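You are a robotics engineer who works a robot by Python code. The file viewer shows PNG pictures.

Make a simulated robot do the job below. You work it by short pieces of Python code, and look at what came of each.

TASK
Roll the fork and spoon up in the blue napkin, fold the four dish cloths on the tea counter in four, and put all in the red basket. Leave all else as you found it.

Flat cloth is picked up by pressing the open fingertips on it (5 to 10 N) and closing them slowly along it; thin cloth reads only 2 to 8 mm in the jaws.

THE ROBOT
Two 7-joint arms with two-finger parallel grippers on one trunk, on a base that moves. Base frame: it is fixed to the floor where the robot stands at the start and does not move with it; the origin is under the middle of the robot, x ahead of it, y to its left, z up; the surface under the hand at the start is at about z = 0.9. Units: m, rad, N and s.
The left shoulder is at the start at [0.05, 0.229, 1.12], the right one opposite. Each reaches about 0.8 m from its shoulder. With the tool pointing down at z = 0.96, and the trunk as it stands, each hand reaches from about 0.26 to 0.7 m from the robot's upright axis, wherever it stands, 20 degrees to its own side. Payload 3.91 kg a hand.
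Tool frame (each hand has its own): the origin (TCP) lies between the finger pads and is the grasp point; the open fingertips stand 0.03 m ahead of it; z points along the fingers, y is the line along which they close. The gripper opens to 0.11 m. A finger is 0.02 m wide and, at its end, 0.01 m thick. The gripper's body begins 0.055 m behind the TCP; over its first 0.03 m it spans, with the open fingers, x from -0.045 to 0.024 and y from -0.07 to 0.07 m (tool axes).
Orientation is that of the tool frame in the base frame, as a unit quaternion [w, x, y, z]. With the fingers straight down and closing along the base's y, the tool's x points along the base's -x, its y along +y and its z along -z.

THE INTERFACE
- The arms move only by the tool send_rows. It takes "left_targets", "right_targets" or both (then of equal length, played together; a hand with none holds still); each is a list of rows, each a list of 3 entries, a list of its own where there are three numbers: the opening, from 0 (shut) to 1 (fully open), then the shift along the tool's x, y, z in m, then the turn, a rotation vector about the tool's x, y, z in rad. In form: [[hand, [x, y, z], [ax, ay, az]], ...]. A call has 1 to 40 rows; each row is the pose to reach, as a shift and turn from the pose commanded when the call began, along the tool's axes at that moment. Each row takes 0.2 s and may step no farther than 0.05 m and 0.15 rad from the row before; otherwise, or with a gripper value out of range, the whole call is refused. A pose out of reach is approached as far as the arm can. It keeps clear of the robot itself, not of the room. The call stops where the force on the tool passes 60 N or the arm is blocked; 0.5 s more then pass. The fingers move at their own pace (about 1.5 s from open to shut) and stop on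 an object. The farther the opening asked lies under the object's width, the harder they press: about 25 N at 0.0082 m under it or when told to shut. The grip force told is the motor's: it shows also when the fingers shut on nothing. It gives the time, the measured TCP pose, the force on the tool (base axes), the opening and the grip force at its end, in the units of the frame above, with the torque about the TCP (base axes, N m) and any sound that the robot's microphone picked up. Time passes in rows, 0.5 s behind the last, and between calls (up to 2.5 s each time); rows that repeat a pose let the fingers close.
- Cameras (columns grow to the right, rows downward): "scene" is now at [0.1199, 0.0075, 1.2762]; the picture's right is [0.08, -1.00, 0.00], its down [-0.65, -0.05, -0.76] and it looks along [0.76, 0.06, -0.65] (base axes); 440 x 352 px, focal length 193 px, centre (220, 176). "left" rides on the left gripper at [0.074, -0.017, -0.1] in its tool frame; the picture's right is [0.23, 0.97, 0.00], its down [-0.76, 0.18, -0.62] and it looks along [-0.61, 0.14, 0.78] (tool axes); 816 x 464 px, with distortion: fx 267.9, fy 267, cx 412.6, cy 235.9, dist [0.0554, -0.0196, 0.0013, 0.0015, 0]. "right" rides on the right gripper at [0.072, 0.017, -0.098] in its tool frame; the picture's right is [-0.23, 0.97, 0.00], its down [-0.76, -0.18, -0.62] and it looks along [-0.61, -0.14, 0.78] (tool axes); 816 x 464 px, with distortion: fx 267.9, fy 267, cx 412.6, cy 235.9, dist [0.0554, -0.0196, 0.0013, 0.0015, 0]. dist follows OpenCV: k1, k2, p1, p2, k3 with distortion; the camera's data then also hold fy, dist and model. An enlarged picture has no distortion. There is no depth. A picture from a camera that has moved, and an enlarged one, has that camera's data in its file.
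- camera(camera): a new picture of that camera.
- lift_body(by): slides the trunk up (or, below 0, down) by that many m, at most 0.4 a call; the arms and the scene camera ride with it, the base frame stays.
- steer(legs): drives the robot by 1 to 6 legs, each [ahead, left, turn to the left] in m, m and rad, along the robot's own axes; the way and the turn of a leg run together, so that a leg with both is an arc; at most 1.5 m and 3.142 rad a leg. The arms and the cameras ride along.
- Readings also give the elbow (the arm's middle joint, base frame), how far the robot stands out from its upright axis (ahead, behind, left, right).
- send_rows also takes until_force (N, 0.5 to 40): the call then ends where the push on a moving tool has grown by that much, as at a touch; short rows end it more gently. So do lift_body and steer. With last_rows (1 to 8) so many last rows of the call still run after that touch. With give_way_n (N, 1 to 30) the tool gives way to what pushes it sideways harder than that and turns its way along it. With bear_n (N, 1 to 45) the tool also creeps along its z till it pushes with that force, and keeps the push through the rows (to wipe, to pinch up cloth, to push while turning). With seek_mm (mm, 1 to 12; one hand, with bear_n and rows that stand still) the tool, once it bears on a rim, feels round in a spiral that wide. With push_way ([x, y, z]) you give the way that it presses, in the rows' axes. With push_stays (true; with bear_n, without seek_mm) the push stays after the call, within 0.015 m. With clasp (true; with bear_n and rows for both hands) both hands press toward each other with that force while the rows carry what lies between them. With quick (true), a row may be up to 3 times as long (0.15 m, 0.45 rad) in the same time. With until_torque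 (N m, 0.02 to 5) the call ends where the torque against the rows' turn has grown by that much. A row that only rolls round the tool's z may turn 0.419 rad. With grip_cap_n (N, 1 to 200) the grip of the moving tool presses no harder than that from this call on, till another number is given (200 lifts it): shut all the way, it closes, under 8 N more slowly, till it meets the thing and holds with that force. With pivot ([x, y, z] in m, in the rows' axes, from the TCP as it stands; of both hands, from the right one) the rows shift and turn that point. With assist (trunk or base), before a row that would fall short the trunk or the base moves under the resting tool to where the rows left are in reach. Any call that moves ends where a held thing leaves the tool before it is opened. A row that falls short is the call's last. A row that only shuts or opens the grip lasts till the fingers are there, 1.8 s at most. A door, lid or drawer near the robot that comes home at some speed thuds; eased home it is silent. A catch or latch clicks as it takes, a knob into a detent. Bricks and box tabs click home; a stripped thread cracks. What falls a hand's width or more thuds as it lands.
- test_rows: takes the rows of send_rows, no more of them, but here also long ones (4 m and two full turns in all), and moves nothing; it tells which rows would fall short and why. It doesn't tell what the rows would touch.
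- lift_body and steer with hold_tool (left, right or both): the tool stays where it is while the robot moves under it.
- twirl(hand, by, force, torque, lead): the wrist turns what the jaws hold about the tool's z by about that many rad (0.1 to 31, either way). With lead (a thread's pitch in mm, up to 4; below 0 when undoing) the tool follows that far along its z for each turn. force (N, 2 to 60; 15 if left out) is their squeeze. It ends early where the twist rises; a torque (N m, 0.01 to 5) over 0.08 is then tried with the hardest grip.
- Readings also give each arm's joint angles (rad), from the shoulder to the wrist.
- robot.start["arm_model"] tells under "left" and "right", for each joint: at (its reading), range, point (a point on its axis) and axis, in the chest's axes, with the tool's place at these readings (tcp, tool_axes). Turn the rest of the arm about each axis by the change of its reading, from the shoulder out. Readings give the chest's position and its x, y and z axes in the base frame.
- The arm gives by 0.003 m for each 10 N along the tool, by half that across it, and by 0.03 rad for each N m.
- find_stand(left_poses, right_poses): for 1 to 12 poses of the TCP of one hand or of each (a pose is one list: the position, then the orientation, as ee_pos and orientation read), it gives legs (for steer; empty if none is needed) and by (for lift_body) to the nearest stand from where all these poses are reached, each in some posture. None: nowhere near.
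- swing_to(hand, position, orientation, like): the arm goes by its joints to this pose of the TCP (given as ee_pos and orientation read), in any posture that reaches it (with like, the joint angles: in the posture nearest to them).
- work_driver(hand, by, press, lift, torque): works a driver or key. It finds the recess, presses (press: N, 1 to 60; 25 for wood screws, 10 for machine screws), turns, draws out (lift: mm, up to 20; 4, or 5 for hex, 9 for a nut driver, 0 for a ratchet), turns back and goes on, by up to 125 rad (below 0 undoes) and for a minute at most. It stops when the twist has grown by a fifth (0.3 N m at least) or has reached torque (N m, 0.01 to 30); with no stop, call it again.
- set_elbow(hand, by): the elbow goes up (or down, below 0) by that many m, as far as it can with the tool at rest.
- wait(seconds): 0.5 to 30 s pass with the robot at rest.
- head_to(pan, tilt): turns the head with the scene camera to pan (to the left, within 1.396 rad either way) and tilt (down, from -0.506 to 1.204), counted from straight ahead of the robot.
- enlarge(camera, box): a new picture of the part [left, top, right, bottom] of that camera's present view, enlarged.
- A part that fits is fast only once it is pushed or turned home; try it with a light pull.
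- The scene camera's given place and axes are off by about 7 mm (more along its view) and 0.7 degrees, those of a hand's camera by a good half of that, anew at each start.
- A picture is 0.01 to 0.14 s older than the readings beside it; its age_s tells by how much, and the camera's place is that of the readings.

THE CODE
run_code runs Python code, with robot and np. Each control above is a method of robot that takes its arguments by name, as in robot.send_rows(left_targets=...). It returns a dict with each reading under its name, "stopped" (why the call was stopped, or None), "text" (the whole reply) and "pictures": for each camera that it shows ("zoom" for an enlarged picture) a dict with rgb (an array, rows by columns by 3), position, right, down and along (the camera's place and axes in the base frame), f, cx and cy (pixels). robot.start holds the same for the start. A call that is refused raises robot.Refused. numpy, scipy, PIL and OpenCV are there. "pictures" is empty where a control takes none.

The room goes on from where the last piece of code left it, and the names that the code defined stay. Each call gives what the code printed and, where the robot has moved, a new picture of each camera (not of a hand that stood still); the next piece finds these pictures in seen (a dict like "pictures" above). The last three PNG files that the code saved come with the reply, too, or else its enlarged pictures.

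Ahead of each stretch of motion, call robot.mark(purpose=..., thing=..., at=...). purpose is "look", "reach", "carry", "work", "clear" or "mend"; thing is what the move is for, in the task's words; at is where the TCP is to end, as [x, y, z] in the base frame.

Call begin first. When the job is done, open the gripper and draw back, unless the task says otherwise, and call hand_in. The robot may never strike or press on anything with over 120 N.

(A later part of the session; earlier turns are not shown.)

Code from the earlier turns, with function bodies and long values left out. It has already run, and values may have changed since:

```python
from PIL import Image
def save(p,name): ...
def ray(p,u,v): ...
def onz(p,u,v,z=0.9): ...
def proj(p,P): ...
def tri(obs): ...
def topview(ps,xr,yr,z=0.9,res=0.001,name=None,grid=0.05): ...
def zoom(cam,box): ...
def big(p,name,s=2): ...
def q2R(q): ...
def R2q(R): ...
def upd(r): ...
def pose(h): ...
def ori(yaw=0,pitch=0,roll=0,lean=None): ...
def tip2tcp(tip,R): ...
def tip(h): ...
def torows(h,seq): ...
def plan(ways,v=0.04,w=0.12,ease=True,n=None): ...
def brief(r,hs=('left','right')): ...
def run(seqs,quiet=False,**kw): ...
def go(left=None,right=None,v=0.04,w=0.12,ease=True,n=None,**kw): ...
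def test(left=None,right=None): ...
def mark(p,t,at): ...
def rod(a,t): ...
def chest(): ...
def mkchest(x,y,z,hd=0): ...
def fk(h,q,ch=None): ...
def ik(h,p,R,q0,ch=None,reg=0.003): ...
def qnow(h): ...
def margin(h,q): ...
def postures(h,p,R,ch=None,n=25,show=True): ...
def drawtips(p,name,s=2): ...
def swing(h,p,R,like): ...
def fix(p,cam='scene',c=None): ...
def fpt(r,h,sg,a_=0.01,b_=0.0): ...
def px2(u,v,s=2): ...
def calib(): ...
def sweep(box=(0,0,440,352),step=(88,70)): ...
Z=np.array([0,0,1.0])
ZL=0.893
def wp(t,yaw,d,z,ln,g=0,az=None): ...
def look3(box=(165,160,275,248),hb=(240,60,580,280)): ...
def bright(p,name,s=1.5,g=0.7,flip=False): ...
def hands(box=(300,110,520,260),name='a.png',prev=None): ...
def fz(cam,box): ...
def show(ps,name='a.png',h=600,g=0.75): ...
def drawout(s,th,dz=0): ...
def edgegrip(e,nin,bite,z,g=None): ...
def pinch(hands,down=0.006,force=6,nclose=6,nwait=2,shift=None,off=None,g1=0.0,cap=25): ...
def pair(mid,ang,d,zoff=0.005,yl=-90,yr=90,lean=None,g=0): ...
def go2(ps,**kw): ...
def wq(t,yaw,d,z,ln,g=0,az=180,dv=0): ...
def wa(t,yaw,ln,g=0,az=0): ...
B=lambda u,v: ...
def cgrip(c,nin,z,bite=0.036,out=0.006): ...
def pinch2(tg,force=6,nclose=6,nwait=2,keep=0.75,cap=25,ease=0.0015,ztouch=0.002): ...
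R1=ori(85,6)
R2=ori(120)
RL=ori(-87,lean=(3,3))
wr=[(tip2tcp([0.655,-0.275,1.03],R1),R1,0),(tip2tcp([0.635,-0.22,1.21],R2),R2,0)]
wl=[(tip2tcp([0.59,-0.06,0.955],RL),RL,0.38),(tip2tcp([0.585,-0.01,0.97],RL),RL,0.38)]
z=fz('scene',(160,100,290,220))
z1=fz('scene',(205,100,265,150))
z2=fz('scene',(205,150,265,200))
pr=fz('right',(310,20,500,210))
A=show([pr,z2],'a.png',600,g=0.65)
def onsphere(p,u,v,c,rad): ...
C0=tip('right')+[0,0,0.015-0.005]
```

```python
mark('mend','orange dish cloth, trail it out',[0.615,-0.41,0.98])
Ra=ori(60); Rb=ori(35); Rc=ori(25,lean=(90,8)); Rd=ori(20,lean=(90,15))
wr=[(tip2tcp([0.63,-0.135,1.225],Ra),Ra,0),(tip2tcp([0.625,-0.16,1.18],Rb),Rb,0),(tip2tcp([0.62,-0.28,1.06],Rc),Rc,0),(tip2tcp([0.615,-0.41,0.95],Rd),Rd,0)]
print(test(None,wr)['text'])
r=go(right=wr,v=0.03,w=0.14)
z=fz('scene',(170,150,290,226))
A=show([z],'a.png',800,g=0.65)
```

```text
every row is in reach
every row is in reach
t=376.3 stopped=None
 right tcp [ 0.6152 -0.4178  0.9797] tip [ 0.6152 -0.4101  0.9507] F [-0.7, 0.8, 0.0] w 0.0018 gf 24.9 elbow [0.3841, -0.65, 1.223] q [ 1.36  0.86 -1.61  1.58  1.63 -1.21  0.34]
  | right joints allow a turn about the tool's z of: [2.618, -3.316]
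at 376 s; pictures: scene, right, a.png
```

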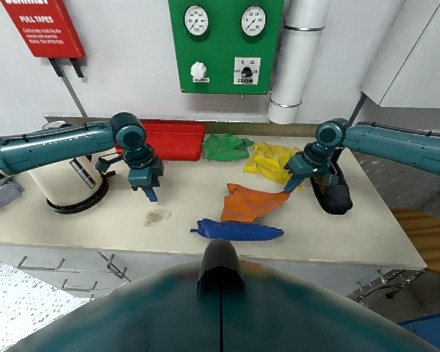

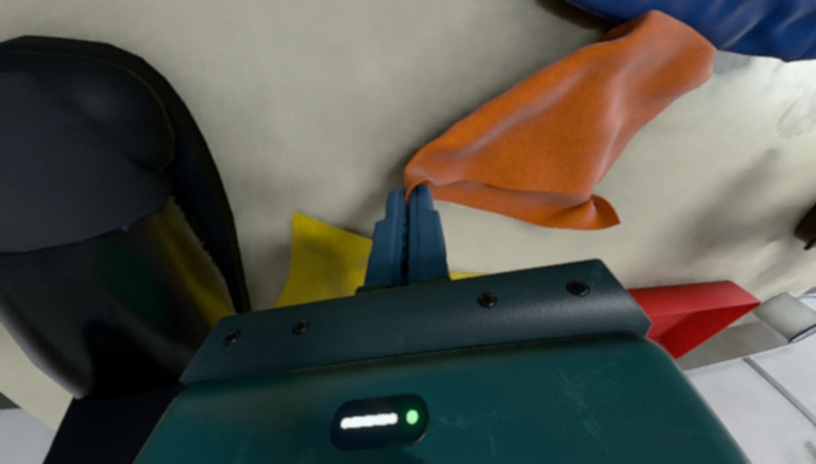

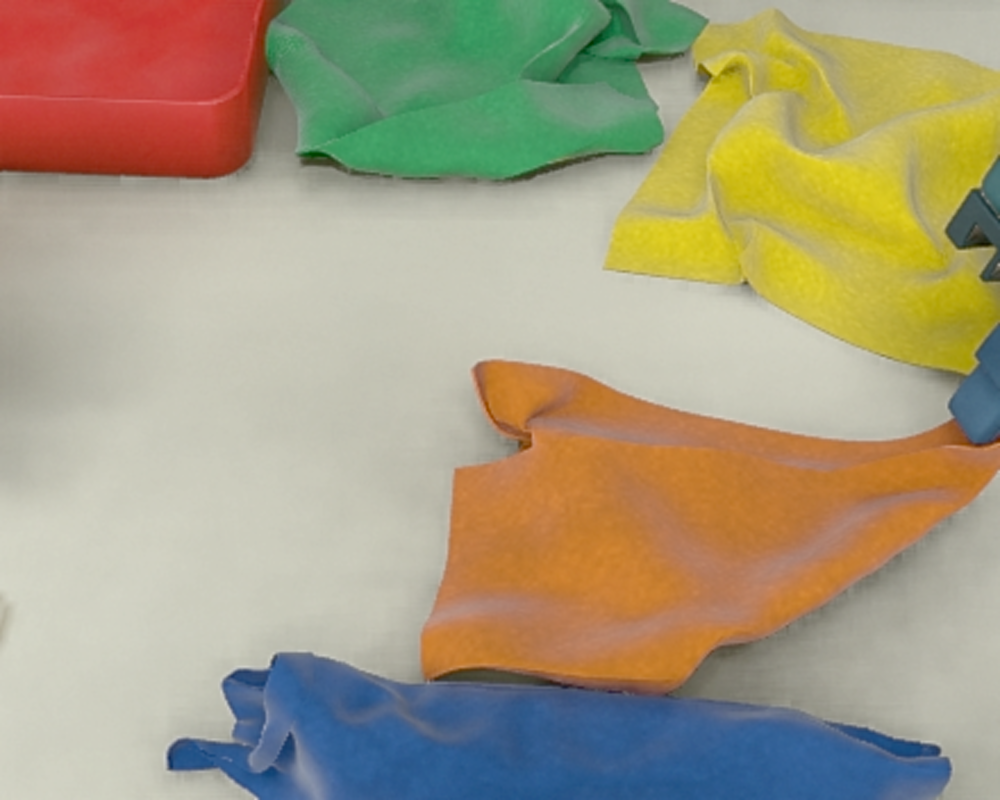

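```python
ps=sweep((215,175,295,230),step=(42,32))
topview(ps,(0.51,0.71),(-0.44,-0.16),z=0.897,res=0.00022,name='top.png',grid=0.02)
pr=fz('right',(500,120,680,250)); z=fz('scene',(218,178,248,202)); A=show([pr,z],'b.png',600,g=0.6)
```

```text
at 376 s; pictures: top.png, b.png
```

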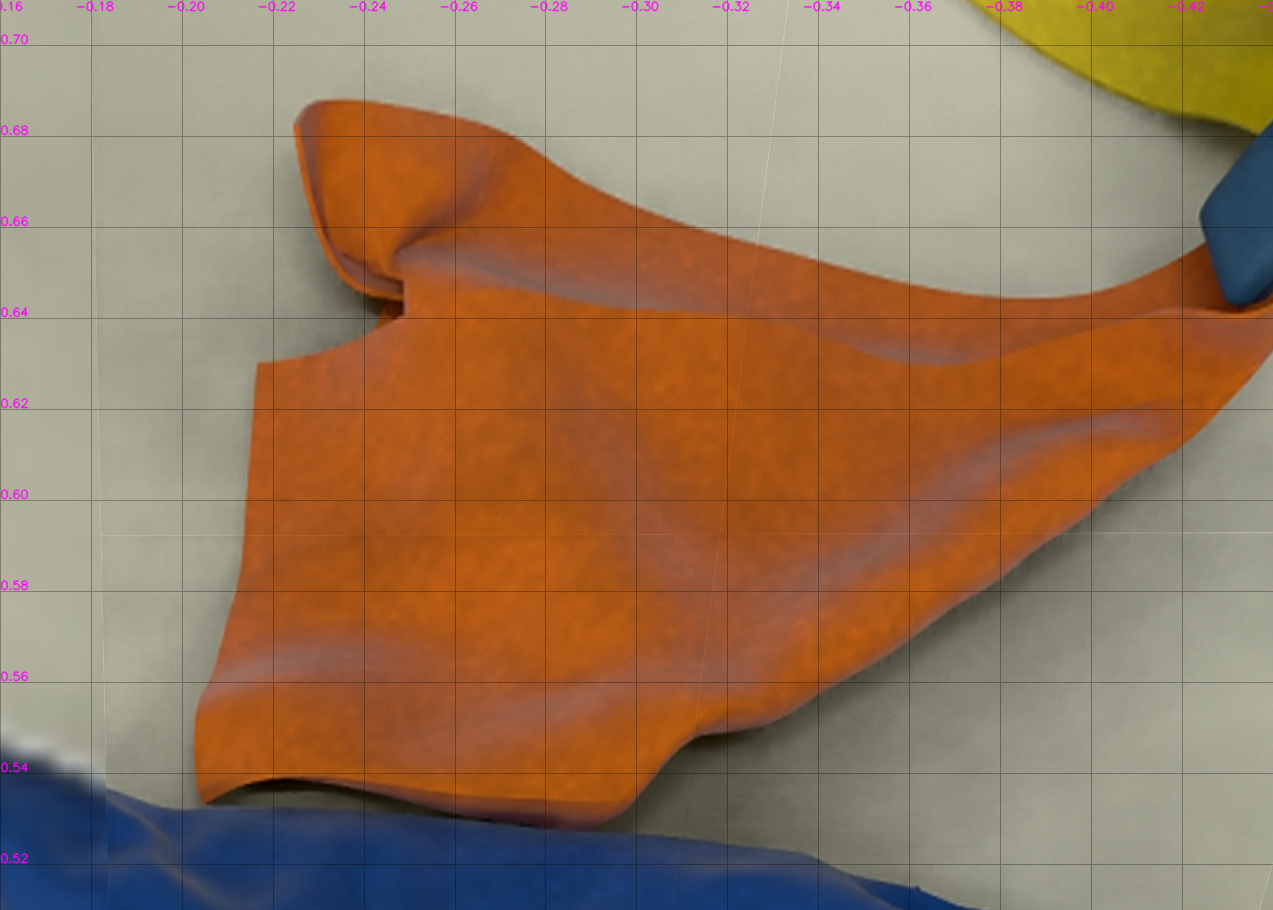

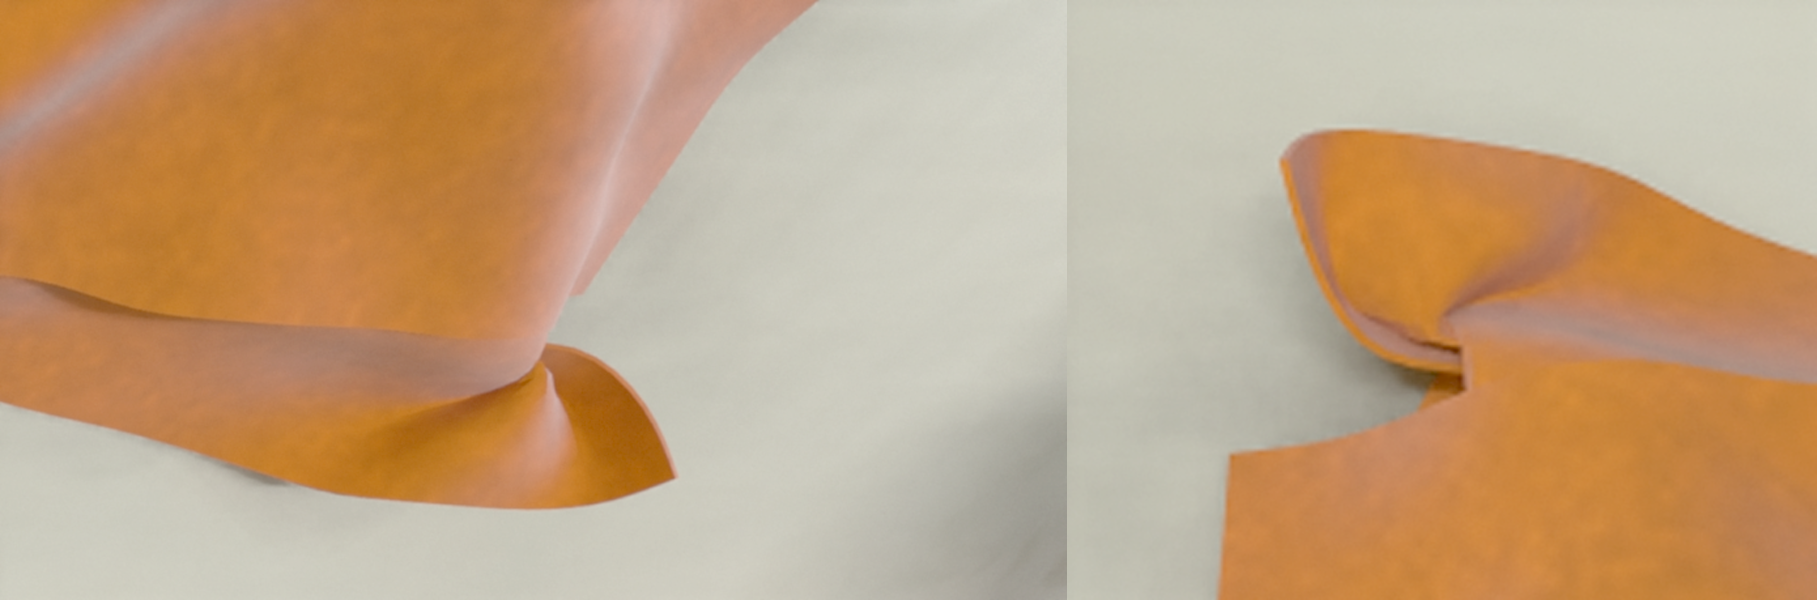

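```python
cB=tri([A(676,476),A(1281,158)]); print(cB)
print(tri([A(585,292),A(1230,455)]), onz(*A(500,508),0.896), onz(*A(1600,170),0.896), onz(*A(1400,365),0.9))
gL,g,nL=cgrip((0.672,-0.222),238,ZL,bite=0.030,out=0.012); RL=ori(-32,lean=(238,3))
mark('mend','orange dish cloth, second corner',tip2tcp(gL,RL))
R1=ori(-55)
wl=[(tip2tcp([0.635,-0.13,0.965],R1),R1,g),(tip2tcp(gL+[0,0.004,0.034],RL),RL,g)]
print(test(wl,None)['text'])
r=go(left=wl,v=0.04,w=0.14)
pl=fz('left',(300,110,520,260)); z=fz('scene',(205,168,255,208))
A=show([pl,z],'a.png',600,g=0.65)
```

```text
(array([ 0.64920663, -0.22276736,  0.93803492]), [np.float64(0.0014674380674539215), np.float64(0.0014674380674538786)])
(array([ 0.63218805, -0.21637491,  0.89772006]), [np.float64(0.00234930374909455), np.float64(0.0023493037490943188)]) [ 0.69190034 -0.19869253  0.896     ] [ 0.68150979 -0.27021504  0.896     ] [ 0.6429347 -0.2399693  0.9      ]
every row is in reach
every row is in reach
t=378.4 stopped=None
 left tcp [ 0.6674 -0.2241  0.9583] tip [ 0.6667 -0.2256  0.9283] F [-0.3, 0.0, 0.3] w 0.0424 gf 0.1 elbow [0.4689, 0.0031, 1.1859] q [ 1.3  -0.02 -1.48  0.86  1.35 -1.44  0.32]
  | left joints allow a turn about the tool's z of: [3.316, -2.618]
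at 378 s; pictures: scene, left, a.png
```

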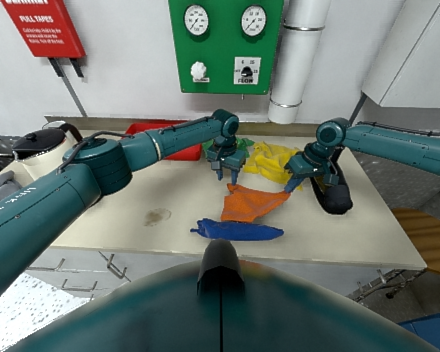

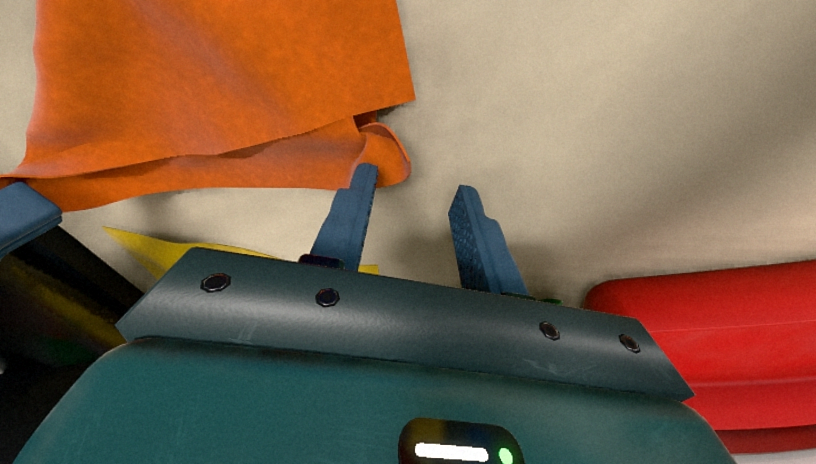

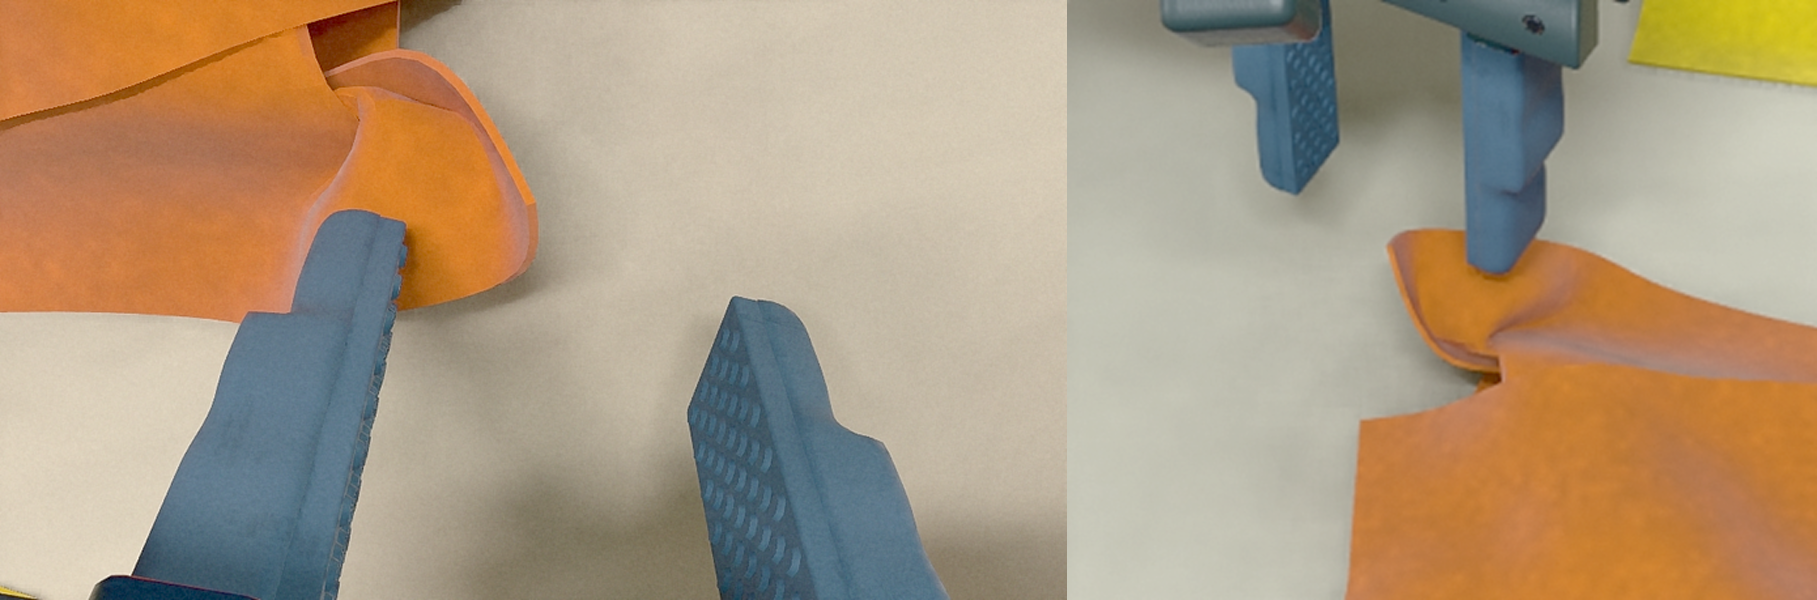

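```python
cB=tri([A(531,203),A(1388,245)]); print(cB)
cB=cB[0]
RL=ori(-8); t=np.array([cB[0]+0.002,cB[1]-0.002,cB[2]-0.018])
mark('mend','orange dish cloth, second corner',tip2tcp(t,RL))
r=go(left=[(tip2tcp(t+[0.003,0.003,0.006],ori(-14)),ori(-14),0.34),(tip2tcp(t,RL),RL,0.25)],v=0.012,w=0.12)
pl=fz('left',(300,110,520,260))
P,R=pose('left')
r=run({'left':[(P,R,0.0)]*2},grip_cap_n=25)
pl2=fz('left',(300,110,520,260))
A=show([pl,pl2],'a.png',500,g=0.65)
```

```text
(array([ 0.64507518, -0.22131978,  0.93933372]), [np.float64(0.0007195924137964404), np.float64(0.000719592413796361)])
t=379.8 stopped=None
 left tcp [ 0.6476 -0.224   0.9508] tip [ 0.6477 -0.2238  0.9208] F [-0.1, -0.2, -0.2] w 0.0274 gf 0.2 elbow [0.4681, 0.0139, 1.182] q [ 1.28  0.02 -1.52  1.    1.3  -1.45  0.85]
  | left joints allow a turn about the tool's z of: [3.84, -2.269]
t=380.8 stopped=None
 left tcp [ 0.6475 -0.2241  0.9508] tip [ 0.6476 -0.2239  0.9208] F [-0.5, -0.2, 0.3] w 0.0019 gf 24.7 elbow [0.4682, 0.013, 1.182] q [ 1.28  0.02 -1.52  1.    1.3  -1.45  0.85]
  | left joints allow a turn about the tool's z of: [3.84, -2.269]
at 381 s; pictures: scene, left, a.png
```

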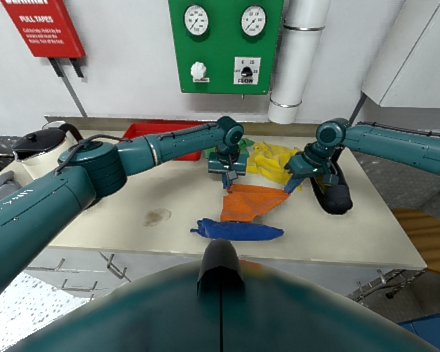

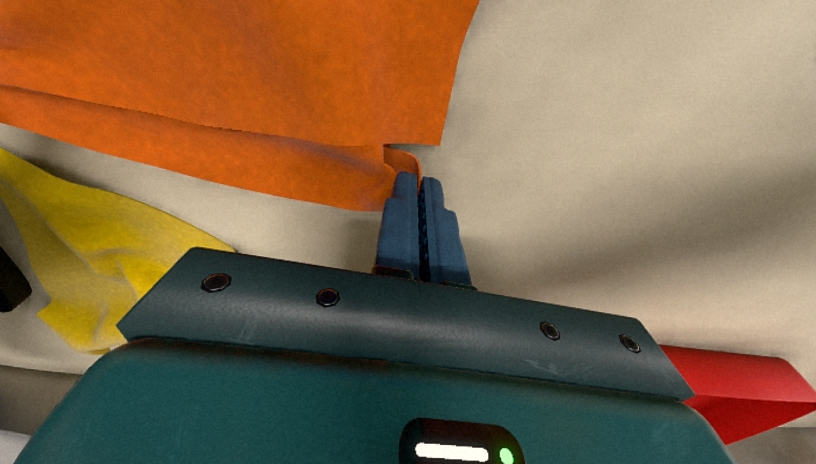

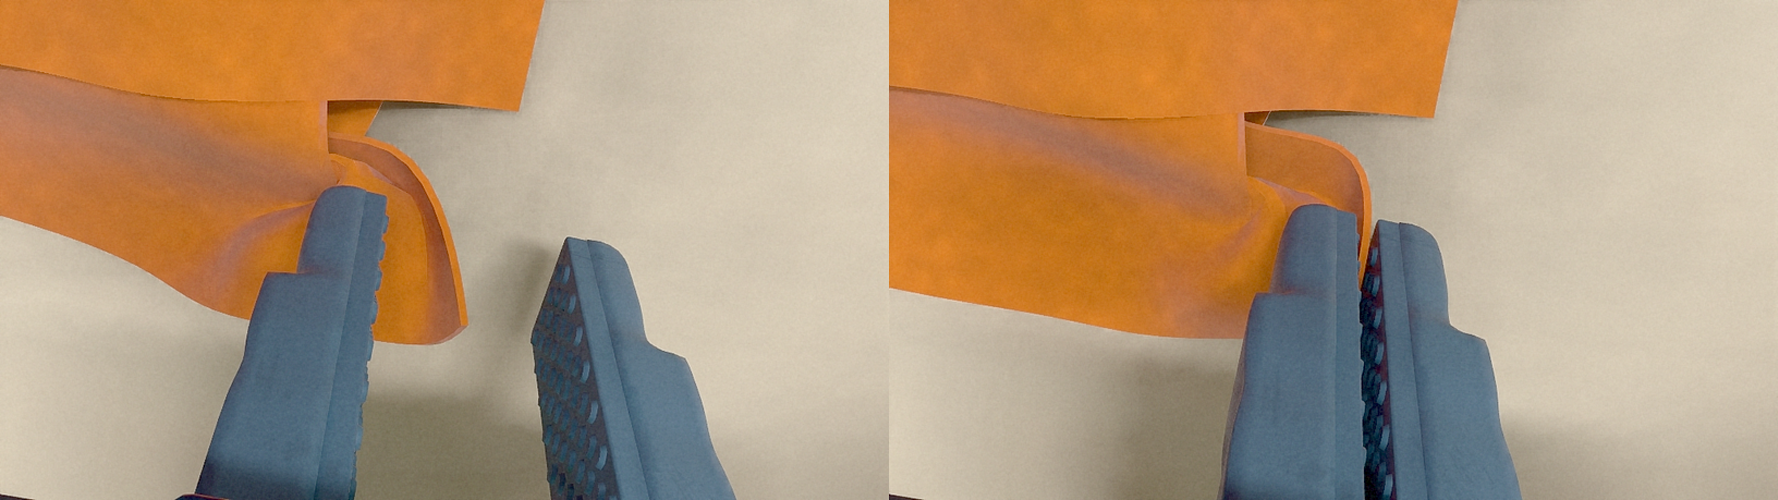

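```python
def pair2(mid,d,ang=0,pitch=0,toe=0,lean=None,g=0,zoff=0.005):
    """toe>0: cameras swing forward (closing lines along the near corners' diagonals at 45)"""
    v=np.array([-np.sin(np.radians(ang)),np.cos(np.radians(ang)),0]); m=np.array(mid,float)
    Rl=ori(-90-toe+ang,pitch,lean=lean); Rr=ori(90+toe+ang,pitch,lean=lean)
    return (tip2tcp(m+v*d/2,Rl),Rl,g),(tip2tcp(m-v*d/2+zoff*Z,Rr),Rr,g)
mark('mend','orange dish cloth, lift and hang',[0.59,-0.22,1.2])
ps_=[pair2((0.635,-0.305,1.01),0.195,ang=-5,pitch=12,toe=-40),pair2((0.615,-0.26,1.11),0.205,pitch=20,toe=-10),pair2((0.59,-0.22,1.175),0.218,pitch=22)]
print(test([p[0] for p in ps_],[p[1] for p in ps_])['text'])
r=go2(ps_,v=0.035,w=0.14)
z=fz('scene',(150,90,300,210))
A=show([z],'a.png',800)
```

```text
every row is in reach
every row is in reach
t=384.2 stopped=None
 left tcp [ 0.5904 -0.0985  1.2029] tip [ 0.5904 -0.1099  1.1751] F [0.0, -1.0, 0.0] w 0.0018 gf 25.0 elbow [0.4291, 0.2009, 1.2691] q [ 1.54  0.65 -1.18  1.67  1.79 -1.61 -0.51]
 right tcp [ 0.5902 -0.3408  1.2076] tip [ 0.5902 -0.3296  1.1798] F [-1.0, 1.3, 0.0] w 0.0018 gf 24.2 elbow [0.4019, -0.6328, 1.3051] q [ 1.71  0.78 -1.4   1.69  1.93 -1.52 -0.61]
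  | left joints allow a turn about the tool's z of: [2.443, -3.491] right joints allow a turn about the tool's z of: [4.014, -2.443]
at 384 s; pictures: scene, right, left, a.png
```

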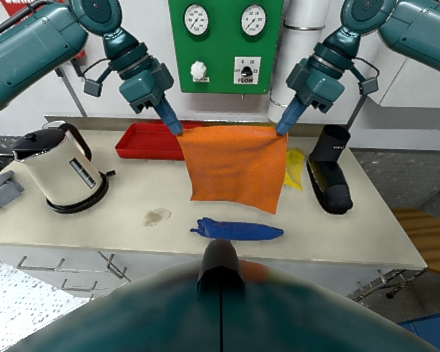

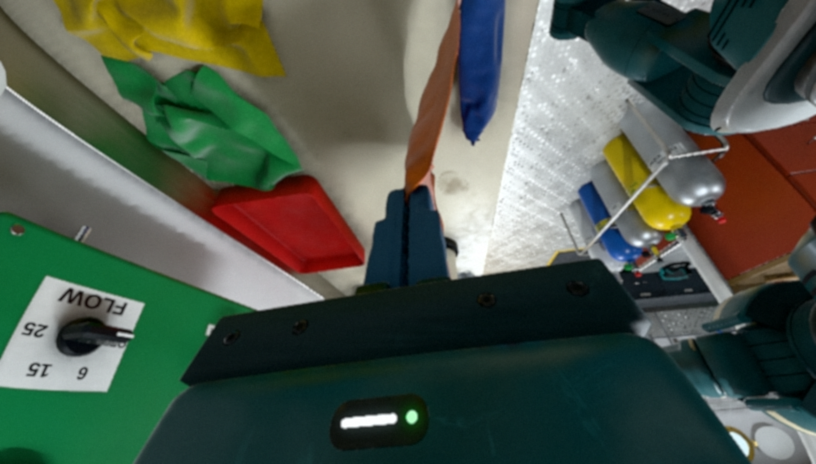

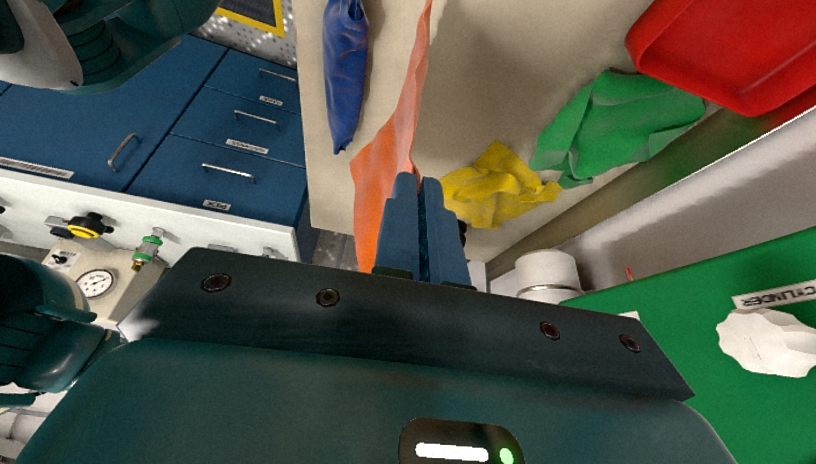

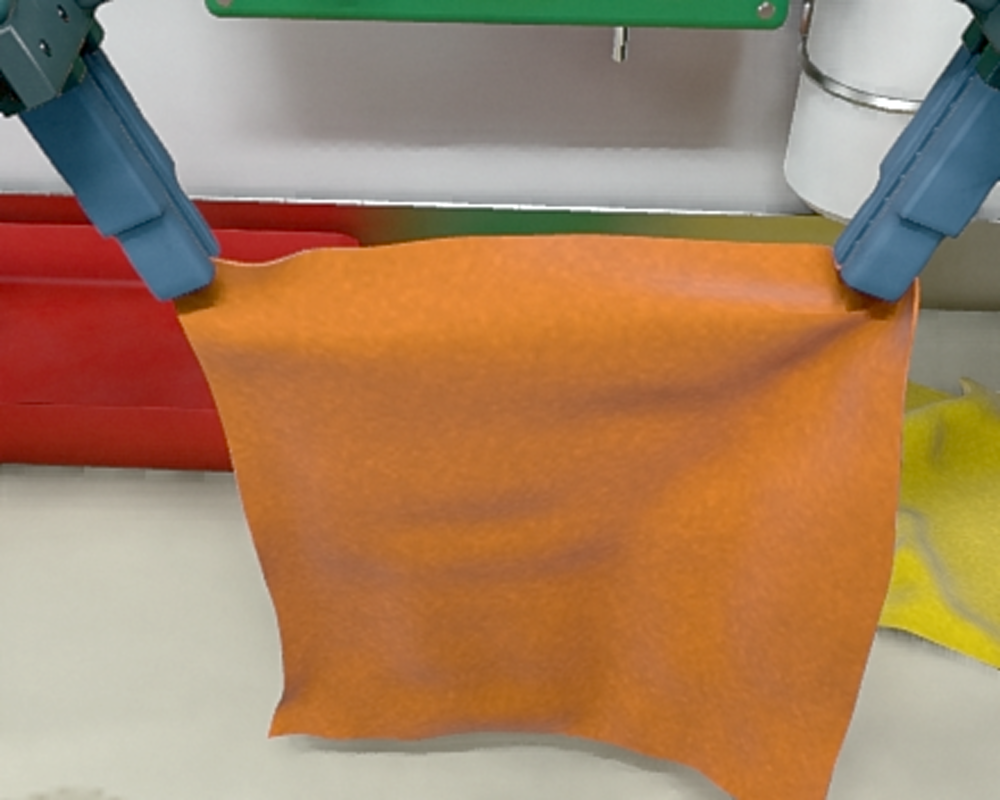

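```python
ym=-0.22; d=0.221
mark('work','orange dish cloth, first fold',[0.73,ym,1.04])
ps_=[pair2((0.57,ym,1.15),d,pitch=22),pair2((0.59,ym,1.12),d,pitch=22),pair2((0.64,ym,1.08),d,pitch=22,lean=(0,2)),pair2((0.695,ym,1.04),d,pitch=22,lean=(0,5)),pair2((0.735,ym,1.008),d,pitch=22,lean=(0,8))]
print(test([p[0] for p in ps_],[p[1] for p in ps_])['text'])
r=go2(ps_,v=0.022)
z=fz('scene',(160,130,300,242))
A=show([z],'a.png',800)
```

```text
every row is in reach
every row is in reach
t=387.6 stopped=None
 left tcp [ 0.7314 -0.098   1.0345] tip [ 0.7353 -0.1092  1.007 ] F [-0.3, -1.4, 0.1] w 0.0018 gf 25.2 elbow [0.4541, 0.1363, 1.201] q [ 1.32  0.41 -1.3   1.09  1.52 -1.28 -0.99]
 right tcp [ 0.7306 -0.3403  1.0396] tip [ 0.7342 -0.3289  1.0121] F [-0.6, 1.7, 0.1] w 0.0018 gf 24.8 elbow [0.448, -0.5631, 1.2289] q [ 1.43  0.51 -1.49  1.1   1.72 -1.22 -1.06]
  | left joints allow a turn about the tool's z of: [1.92, -4.014] right joints allow a turn about the tool's z of: [4.014, -1.92]
at 388 s; pictures: scene, right, left, a.png
```

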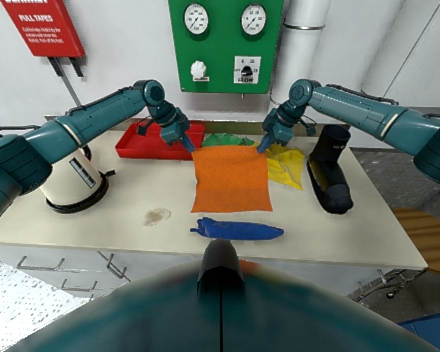

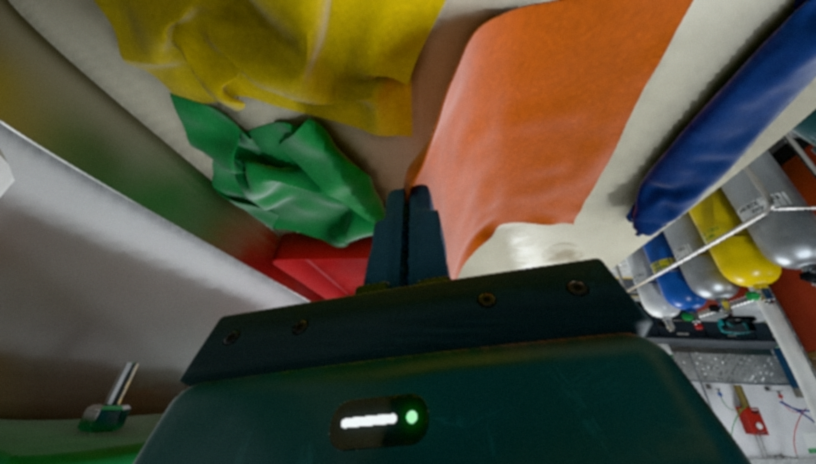

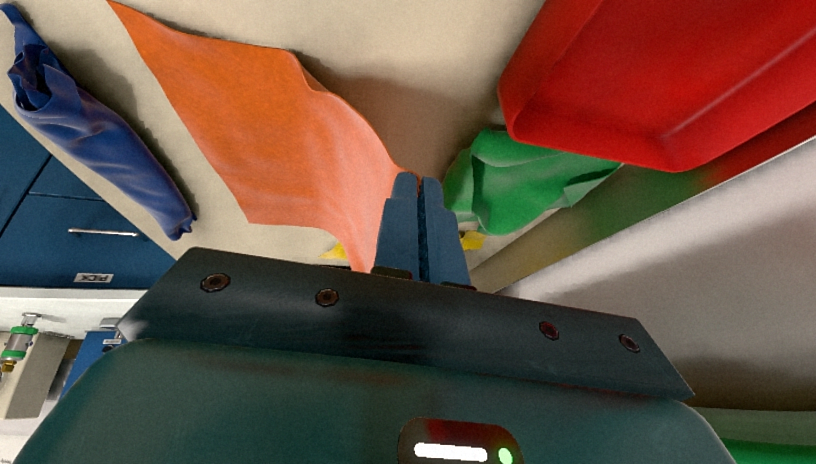

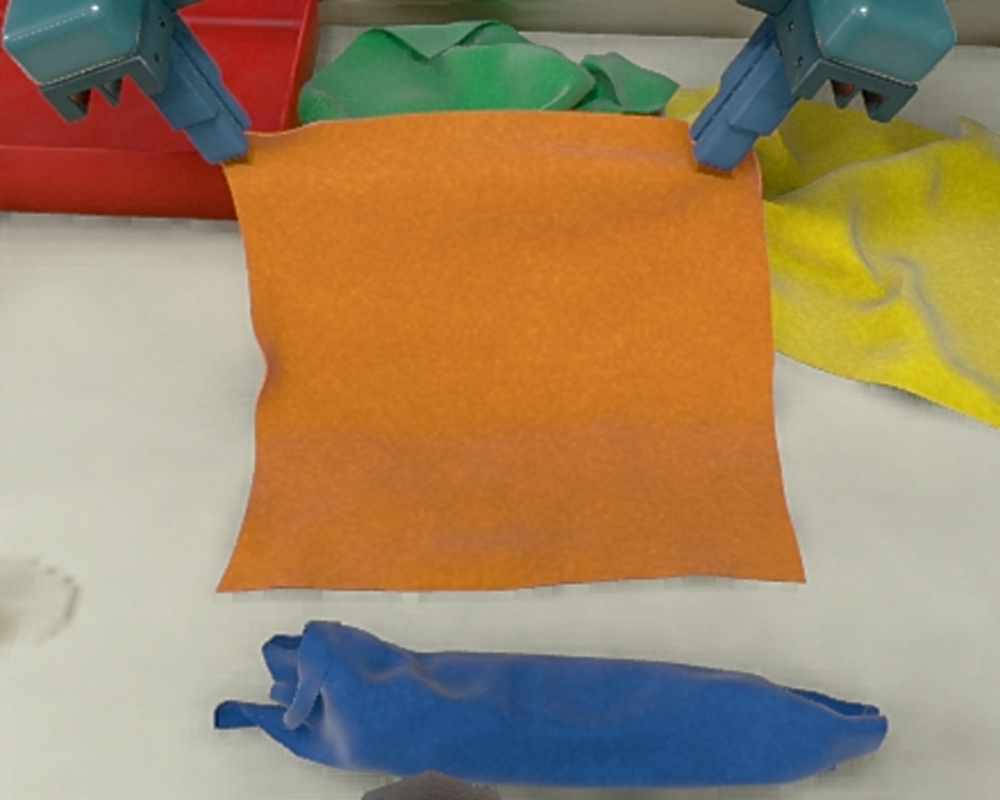

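```python
bl=onz(*A(216,592),0.895); br=onz(*A(805,582),0.895); print(bl,br,np.linalg.norm(bl-br))
def foldback(bl,br,hs,inset=(0.012,0.014),zs=0.0):
    """waypoints over the arc to the corners bl, br; hs: list of (frac of way, height, toe, pitch, lean)"""
    v=(bl-br); v[2]=0; v/=np.linalg.norm(v); u=np.array([v[1],-v[0],0]); ang=np.degrees(np.arctan2(u[1],u[0]))
    out=[]
    for dx,z,toe,pitch,ln in hs:
        tl=bl+u*(inset[0]+dx)-v*inset[1]; tr=br+u*(inset[0]+dx)+v*inset[1]; tl[2]=z; tr[2]=z+0.005
        Rl=ori(-90-toe+ang,pitch,lean=(ang-toe,ln)); Rr=ori(90+toe+ang,pitch,lean=(ang+toe,ln))
        out.append(((tip2tcp(tl,Rl),Rl,0),(tip2tcp(tr,Rr),Rr,0)))
    return out
ps_=foldback(bl,br,[(0.105,1.005,8,18,14),(0.06,0.987,20,12,22),(0.02,0.95,34,5,30),(0.002,0.92,42,0,34)],inset=(0.012,0.018))
print([np.round(p[0][0],3) for p in ps_])
print(test([p[0] for p in ps_],[p[1] for p in ps_])['text'])
r=go2(ps_,v=0.022)
z=fz('scene',(170,150,290,236))
A=show([z],'a.png',800); _=hands(name='b.png',box=(280,90,560,270))
```

```text
[ 0.5637662  -0.10800407  0.895     ] [ 0.56952143 -0.36761154  0.895     ] 0.2596712541942386
[array([ 0.675, -0.113,  1.033]), array([ 0.628, -0.115,  1.014]), array([ 0.585, -0.115,  0.976]), array([ 0.565, -0.115,  0.945])]
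every row is in reach
every row is in reach
t=390.4 stopped=None
 left tcp [ 0.5643 -0.1145  0.9455] tip [ 0.5769 -0.1254  0.9206] F [0.0, -1.5, 0.1] w 0.0016 gf 24.8 elbow [0.3771, 0.2309, 1.1569] q [ 1.07  0.77 -1.56  2.    0.73 -0.93 -0.87]
 right tcp [ 0.5708 -0.3608  0.9498] tip [ 0.5832 -0.3493  0.925 ] F [-0.4, 2.4, 0.6] w 0.0018 gf 24.1 elbow [0.3429, -0.678, 1.1991] q [ 1.19  0.99 -1.68  2.01  0.91 -0.73 -1.08]
  | left joints allow a turn about the tool's z of: [3.142, -4.887] right joints allow a turn about the tool's z of: [5.236, -2.618]
at 390 s; pictures: scene, right, left, a.png, b.png
```

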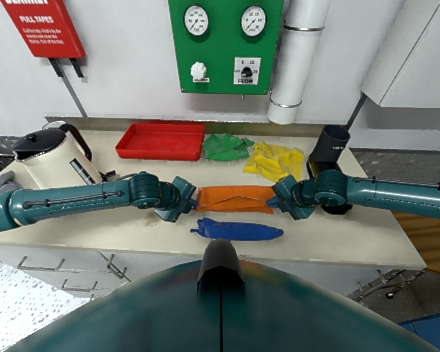

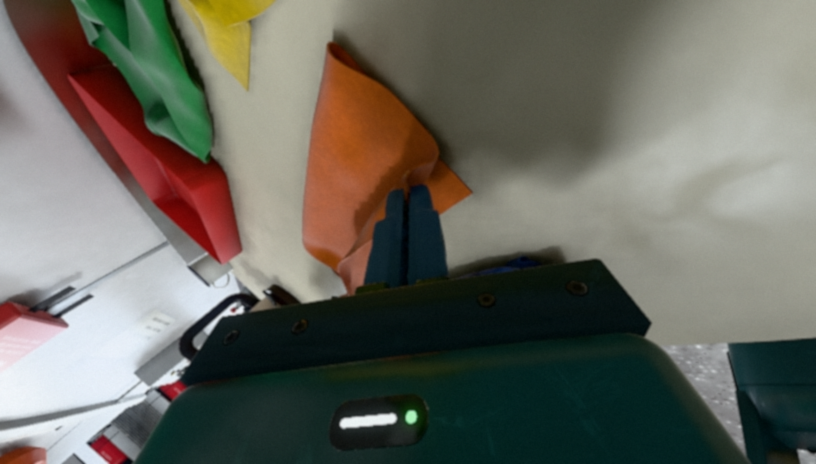

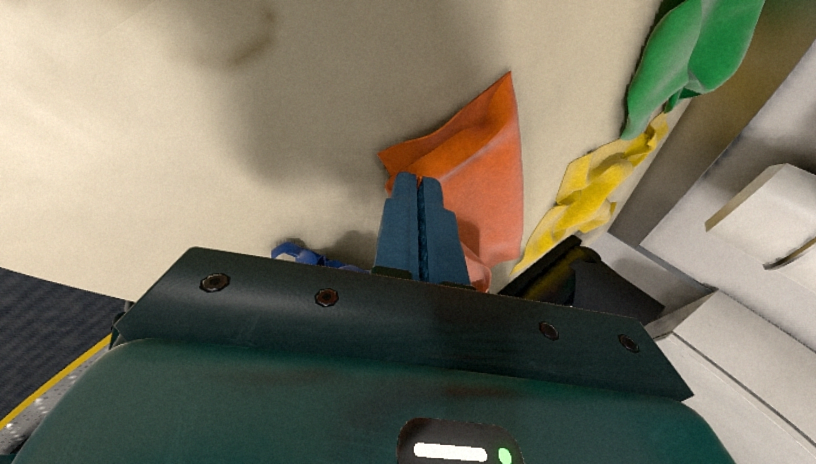

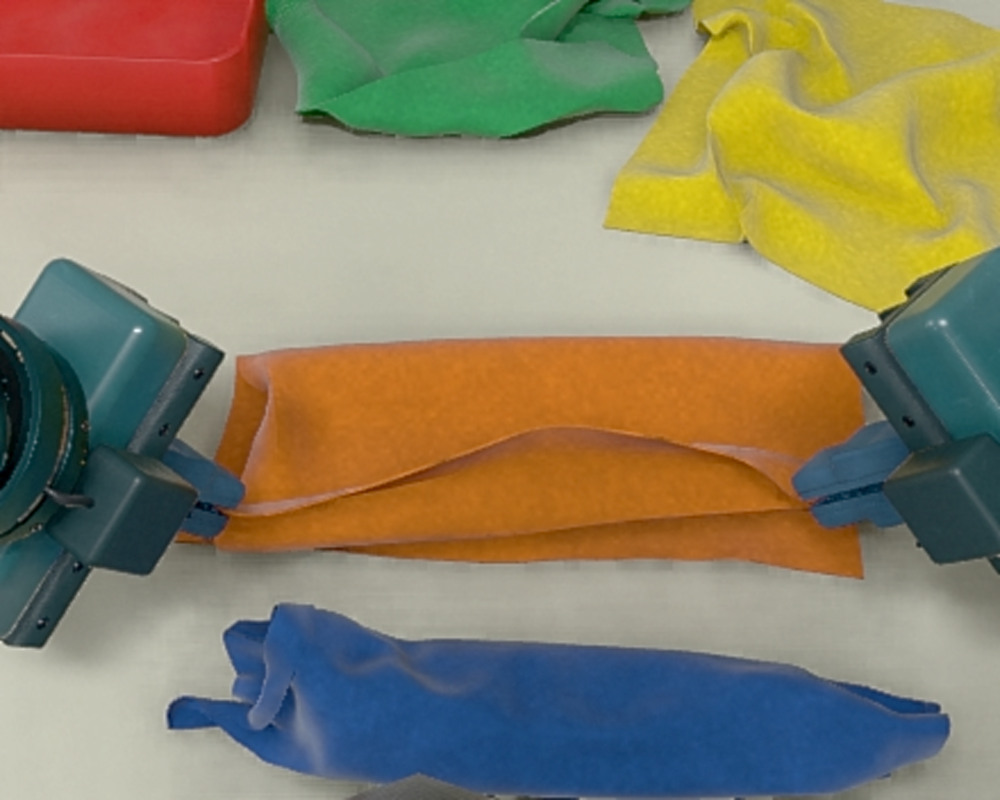

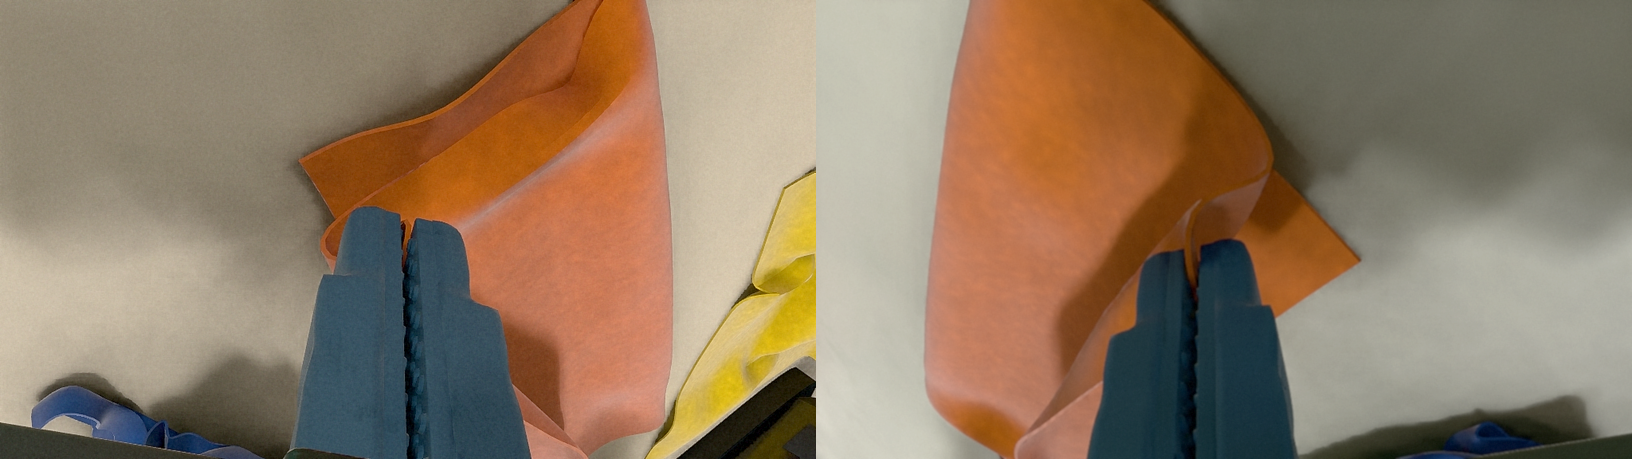

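```python
for uv,z in [((863,577),.895),((500,562),.895),((178,540),.895),((237,357),.9),((500,338),.9),((850,345),.9),((560,428),.925),((560,530),.91)]:
    print(uv,onz(*A(*uv),z).round(4))
pl=fix(seen['left'],'left'); pr=fix(seen['right'],'right')
print(onz(pl,379,153,0.895),onz(pl,510,71,0.9),onz(pr,472,193,0.895),onz(pr,330,42,0.9))
print(tri([(pl,379,153),A(178,540)]),tri([(pl,510,71),A(237,357)]))
```

```text
(863, 577) [ 0.5613 -0.3694  0.895 ]
(500, 562) [ 0.5675 -0.2328  0.895 ]
(178, 540) [ 0.5771 -0.1099  0.895 ]
(237, 357) [ 0.664  -0.1262  0.9   ]
(500, 338) [ 0.6748 -0.2364  0.9   ]
(850, 345) [ 0.6714 -0.3839  0.9   ]
(560, 428) [ 0.6083 -0.256   0.925 ]
(560, 530) [ 0.572  -0.2548  0.91  ]
[ 0.57603456 -0.11199771  0.895     ] [ 0.66625948 -0.12441203  0.9       ] [ 0.56182681 -0.35814719  0.895     ] [ 0.67060655 -0.37230916  0.9       ]
(array([ 0.57568143, -0.11024911,  0.89717866]), [np.float64(4.6787842629985363e-05), np.float64(4.678784262994062e-05)]) (array([ 0.66683161, -0.12574492,  0.89802364]), [np.float64(0.0009016211141943636), np.float64(0.0009016211141942566)])
at 390 s; pictures: none, as the robot has not moved
```

```python
ym=-0.195; d=0.224
mark('mend','orange dish cloth, first fold again',[0.74,ym,1.02])
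ps_=[pair2((0.59,-0.23,0.99),d,pitch=15,toe=22,lean=(0,20)),pair2((0.585,-0.21,1.09),d,pitch=30,toe=5,lean=(0,8)),pair2((0.585,ym,1.14),d,pitch=36,lean=(0,0))]
print(test([p[0] for p in ps_],[p[1] for p in ps_])['text'])
r=go2(ps_,v=0.035,w=0.13)
z=fz('scene',(140,90,300,218))
A=show([z],'a.png',800)
```

```text
every row is in reach
every row is in reach
t=393.1 stopped=None
 left tcp [ 0.5856 -0.0647  1.165 ] tip [ 0.5855 -0.0823  1.1407] F [-0.1, -0.4, 0.2] w 0.0016 gf 24.9 elbow [0.3839, 0.2521, 1.233] q [ 1.36  0.86 -1.14  1.76  1.89 -1.38 -0.69]
 right tcp [ 0.5856 -0.3237  1.1689] tip [ 0.5856 -0.3063  1.1445] F [-2.1, 0.5, -0.4] w 0.0018 gf 24.8 elbow [0.387, -0.6521, 1.264] q [ 1.53  0.86 -1.34  1.76  1.97 -1.28 -0.69]
  | left joints allow a turn about the tool's z of: [2.269, -3.84] right joints allow a turn about the tool's z of: [3.84, -2.269]
at 393 s; pictures: scene, right, left, a.png
```

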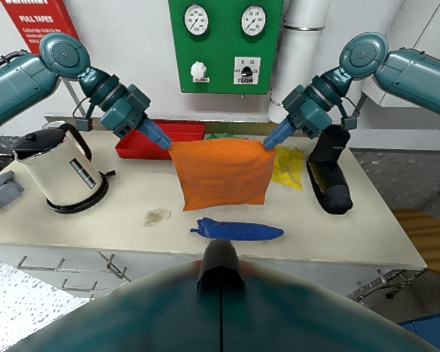

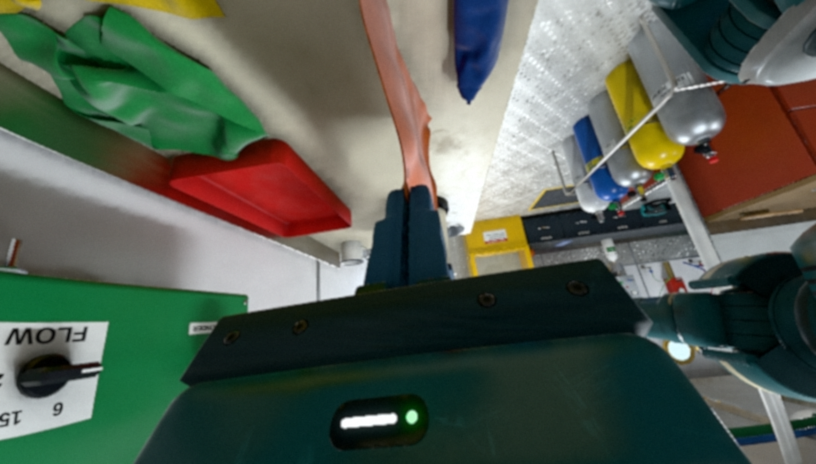

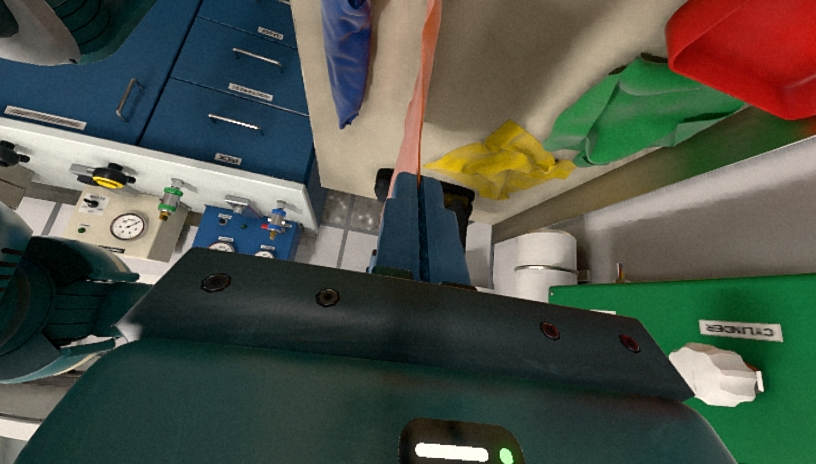

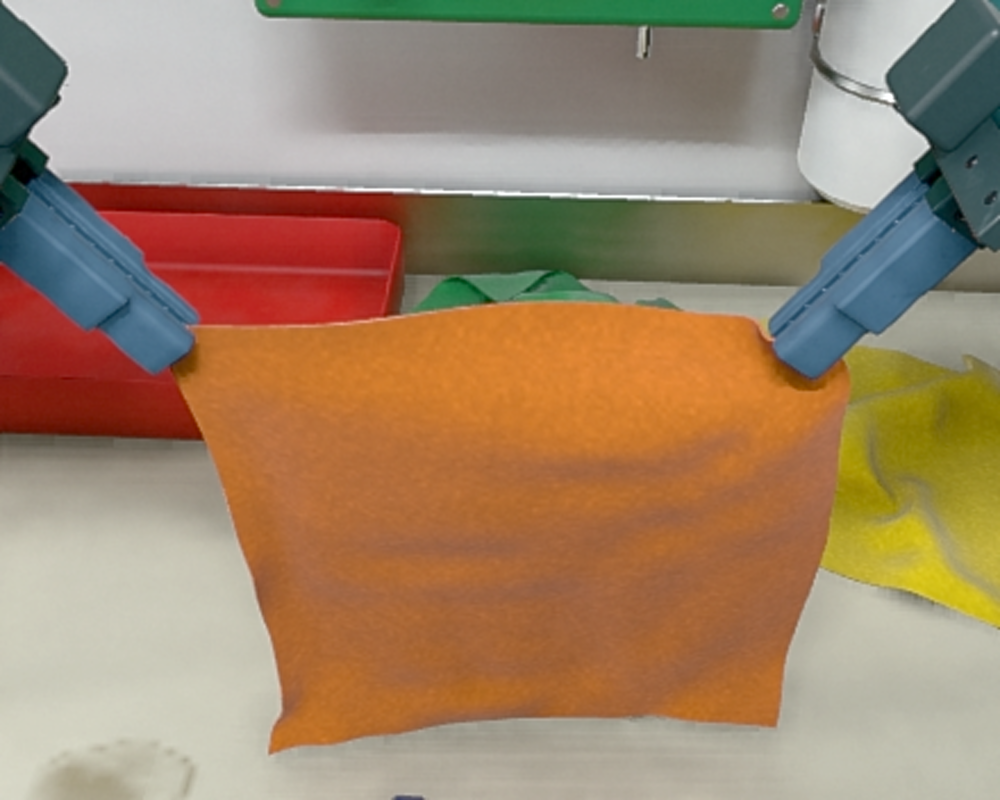

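```python
d=0.230
mark('work','orange dish cloth, first fold',[0.74,ym,1.01])
ps_=[pair2((0.61,ym,1.115),d,pitch=36),pair2((0.66,ym,1.07),d,pitch=36,lean=(0,3)),pair2((0.715,ym,1.02),d,pitch=36,lean=(0,7)),pair2((0.748,ym,0.982),d,pitch=36,lean=(0,11))]
print(test([p[0] for p in ps_],[p[1] for p in ps_])['text'])
r=go2(ps_,v=0.022)
z=fz('scene',(150,130,290,242))
A=show([z],'a.png',800)
```

```text
every row is in reach
every row is in reach
t=396.1 stopped=None
 left tcp [ 0.7441 -0.0634  1.0052] tip [ 0.7487 -0.0812  0.9815] F [-0.4, -3.0, 0.1] w 0.0016 gf 25.1 elbow [0.435, 0.1591, 1.1729] q [ 1.19  0.49 -1.2   0.98  1.74 -1.14 -1.33]
 right tcp [ 0.743  -0.3269  1.0094] tip [ 0.7475 -0.3092  0.9856] F [-1.8, 3.4, 0.1] w 0.0018 gf 24.2 elbow [0.4409, -0.5599, 1.192] q [ 1.28  0.5  -1.36  1.    1.86 -1.07 -1.31]
  | left joints allow a turn about the tool's z of: [1.571, -4.363] right joints allow a turn about the tool's z of: [4.538, -1.571]
at 396 s; pictures: scene, right, left, a.png
```

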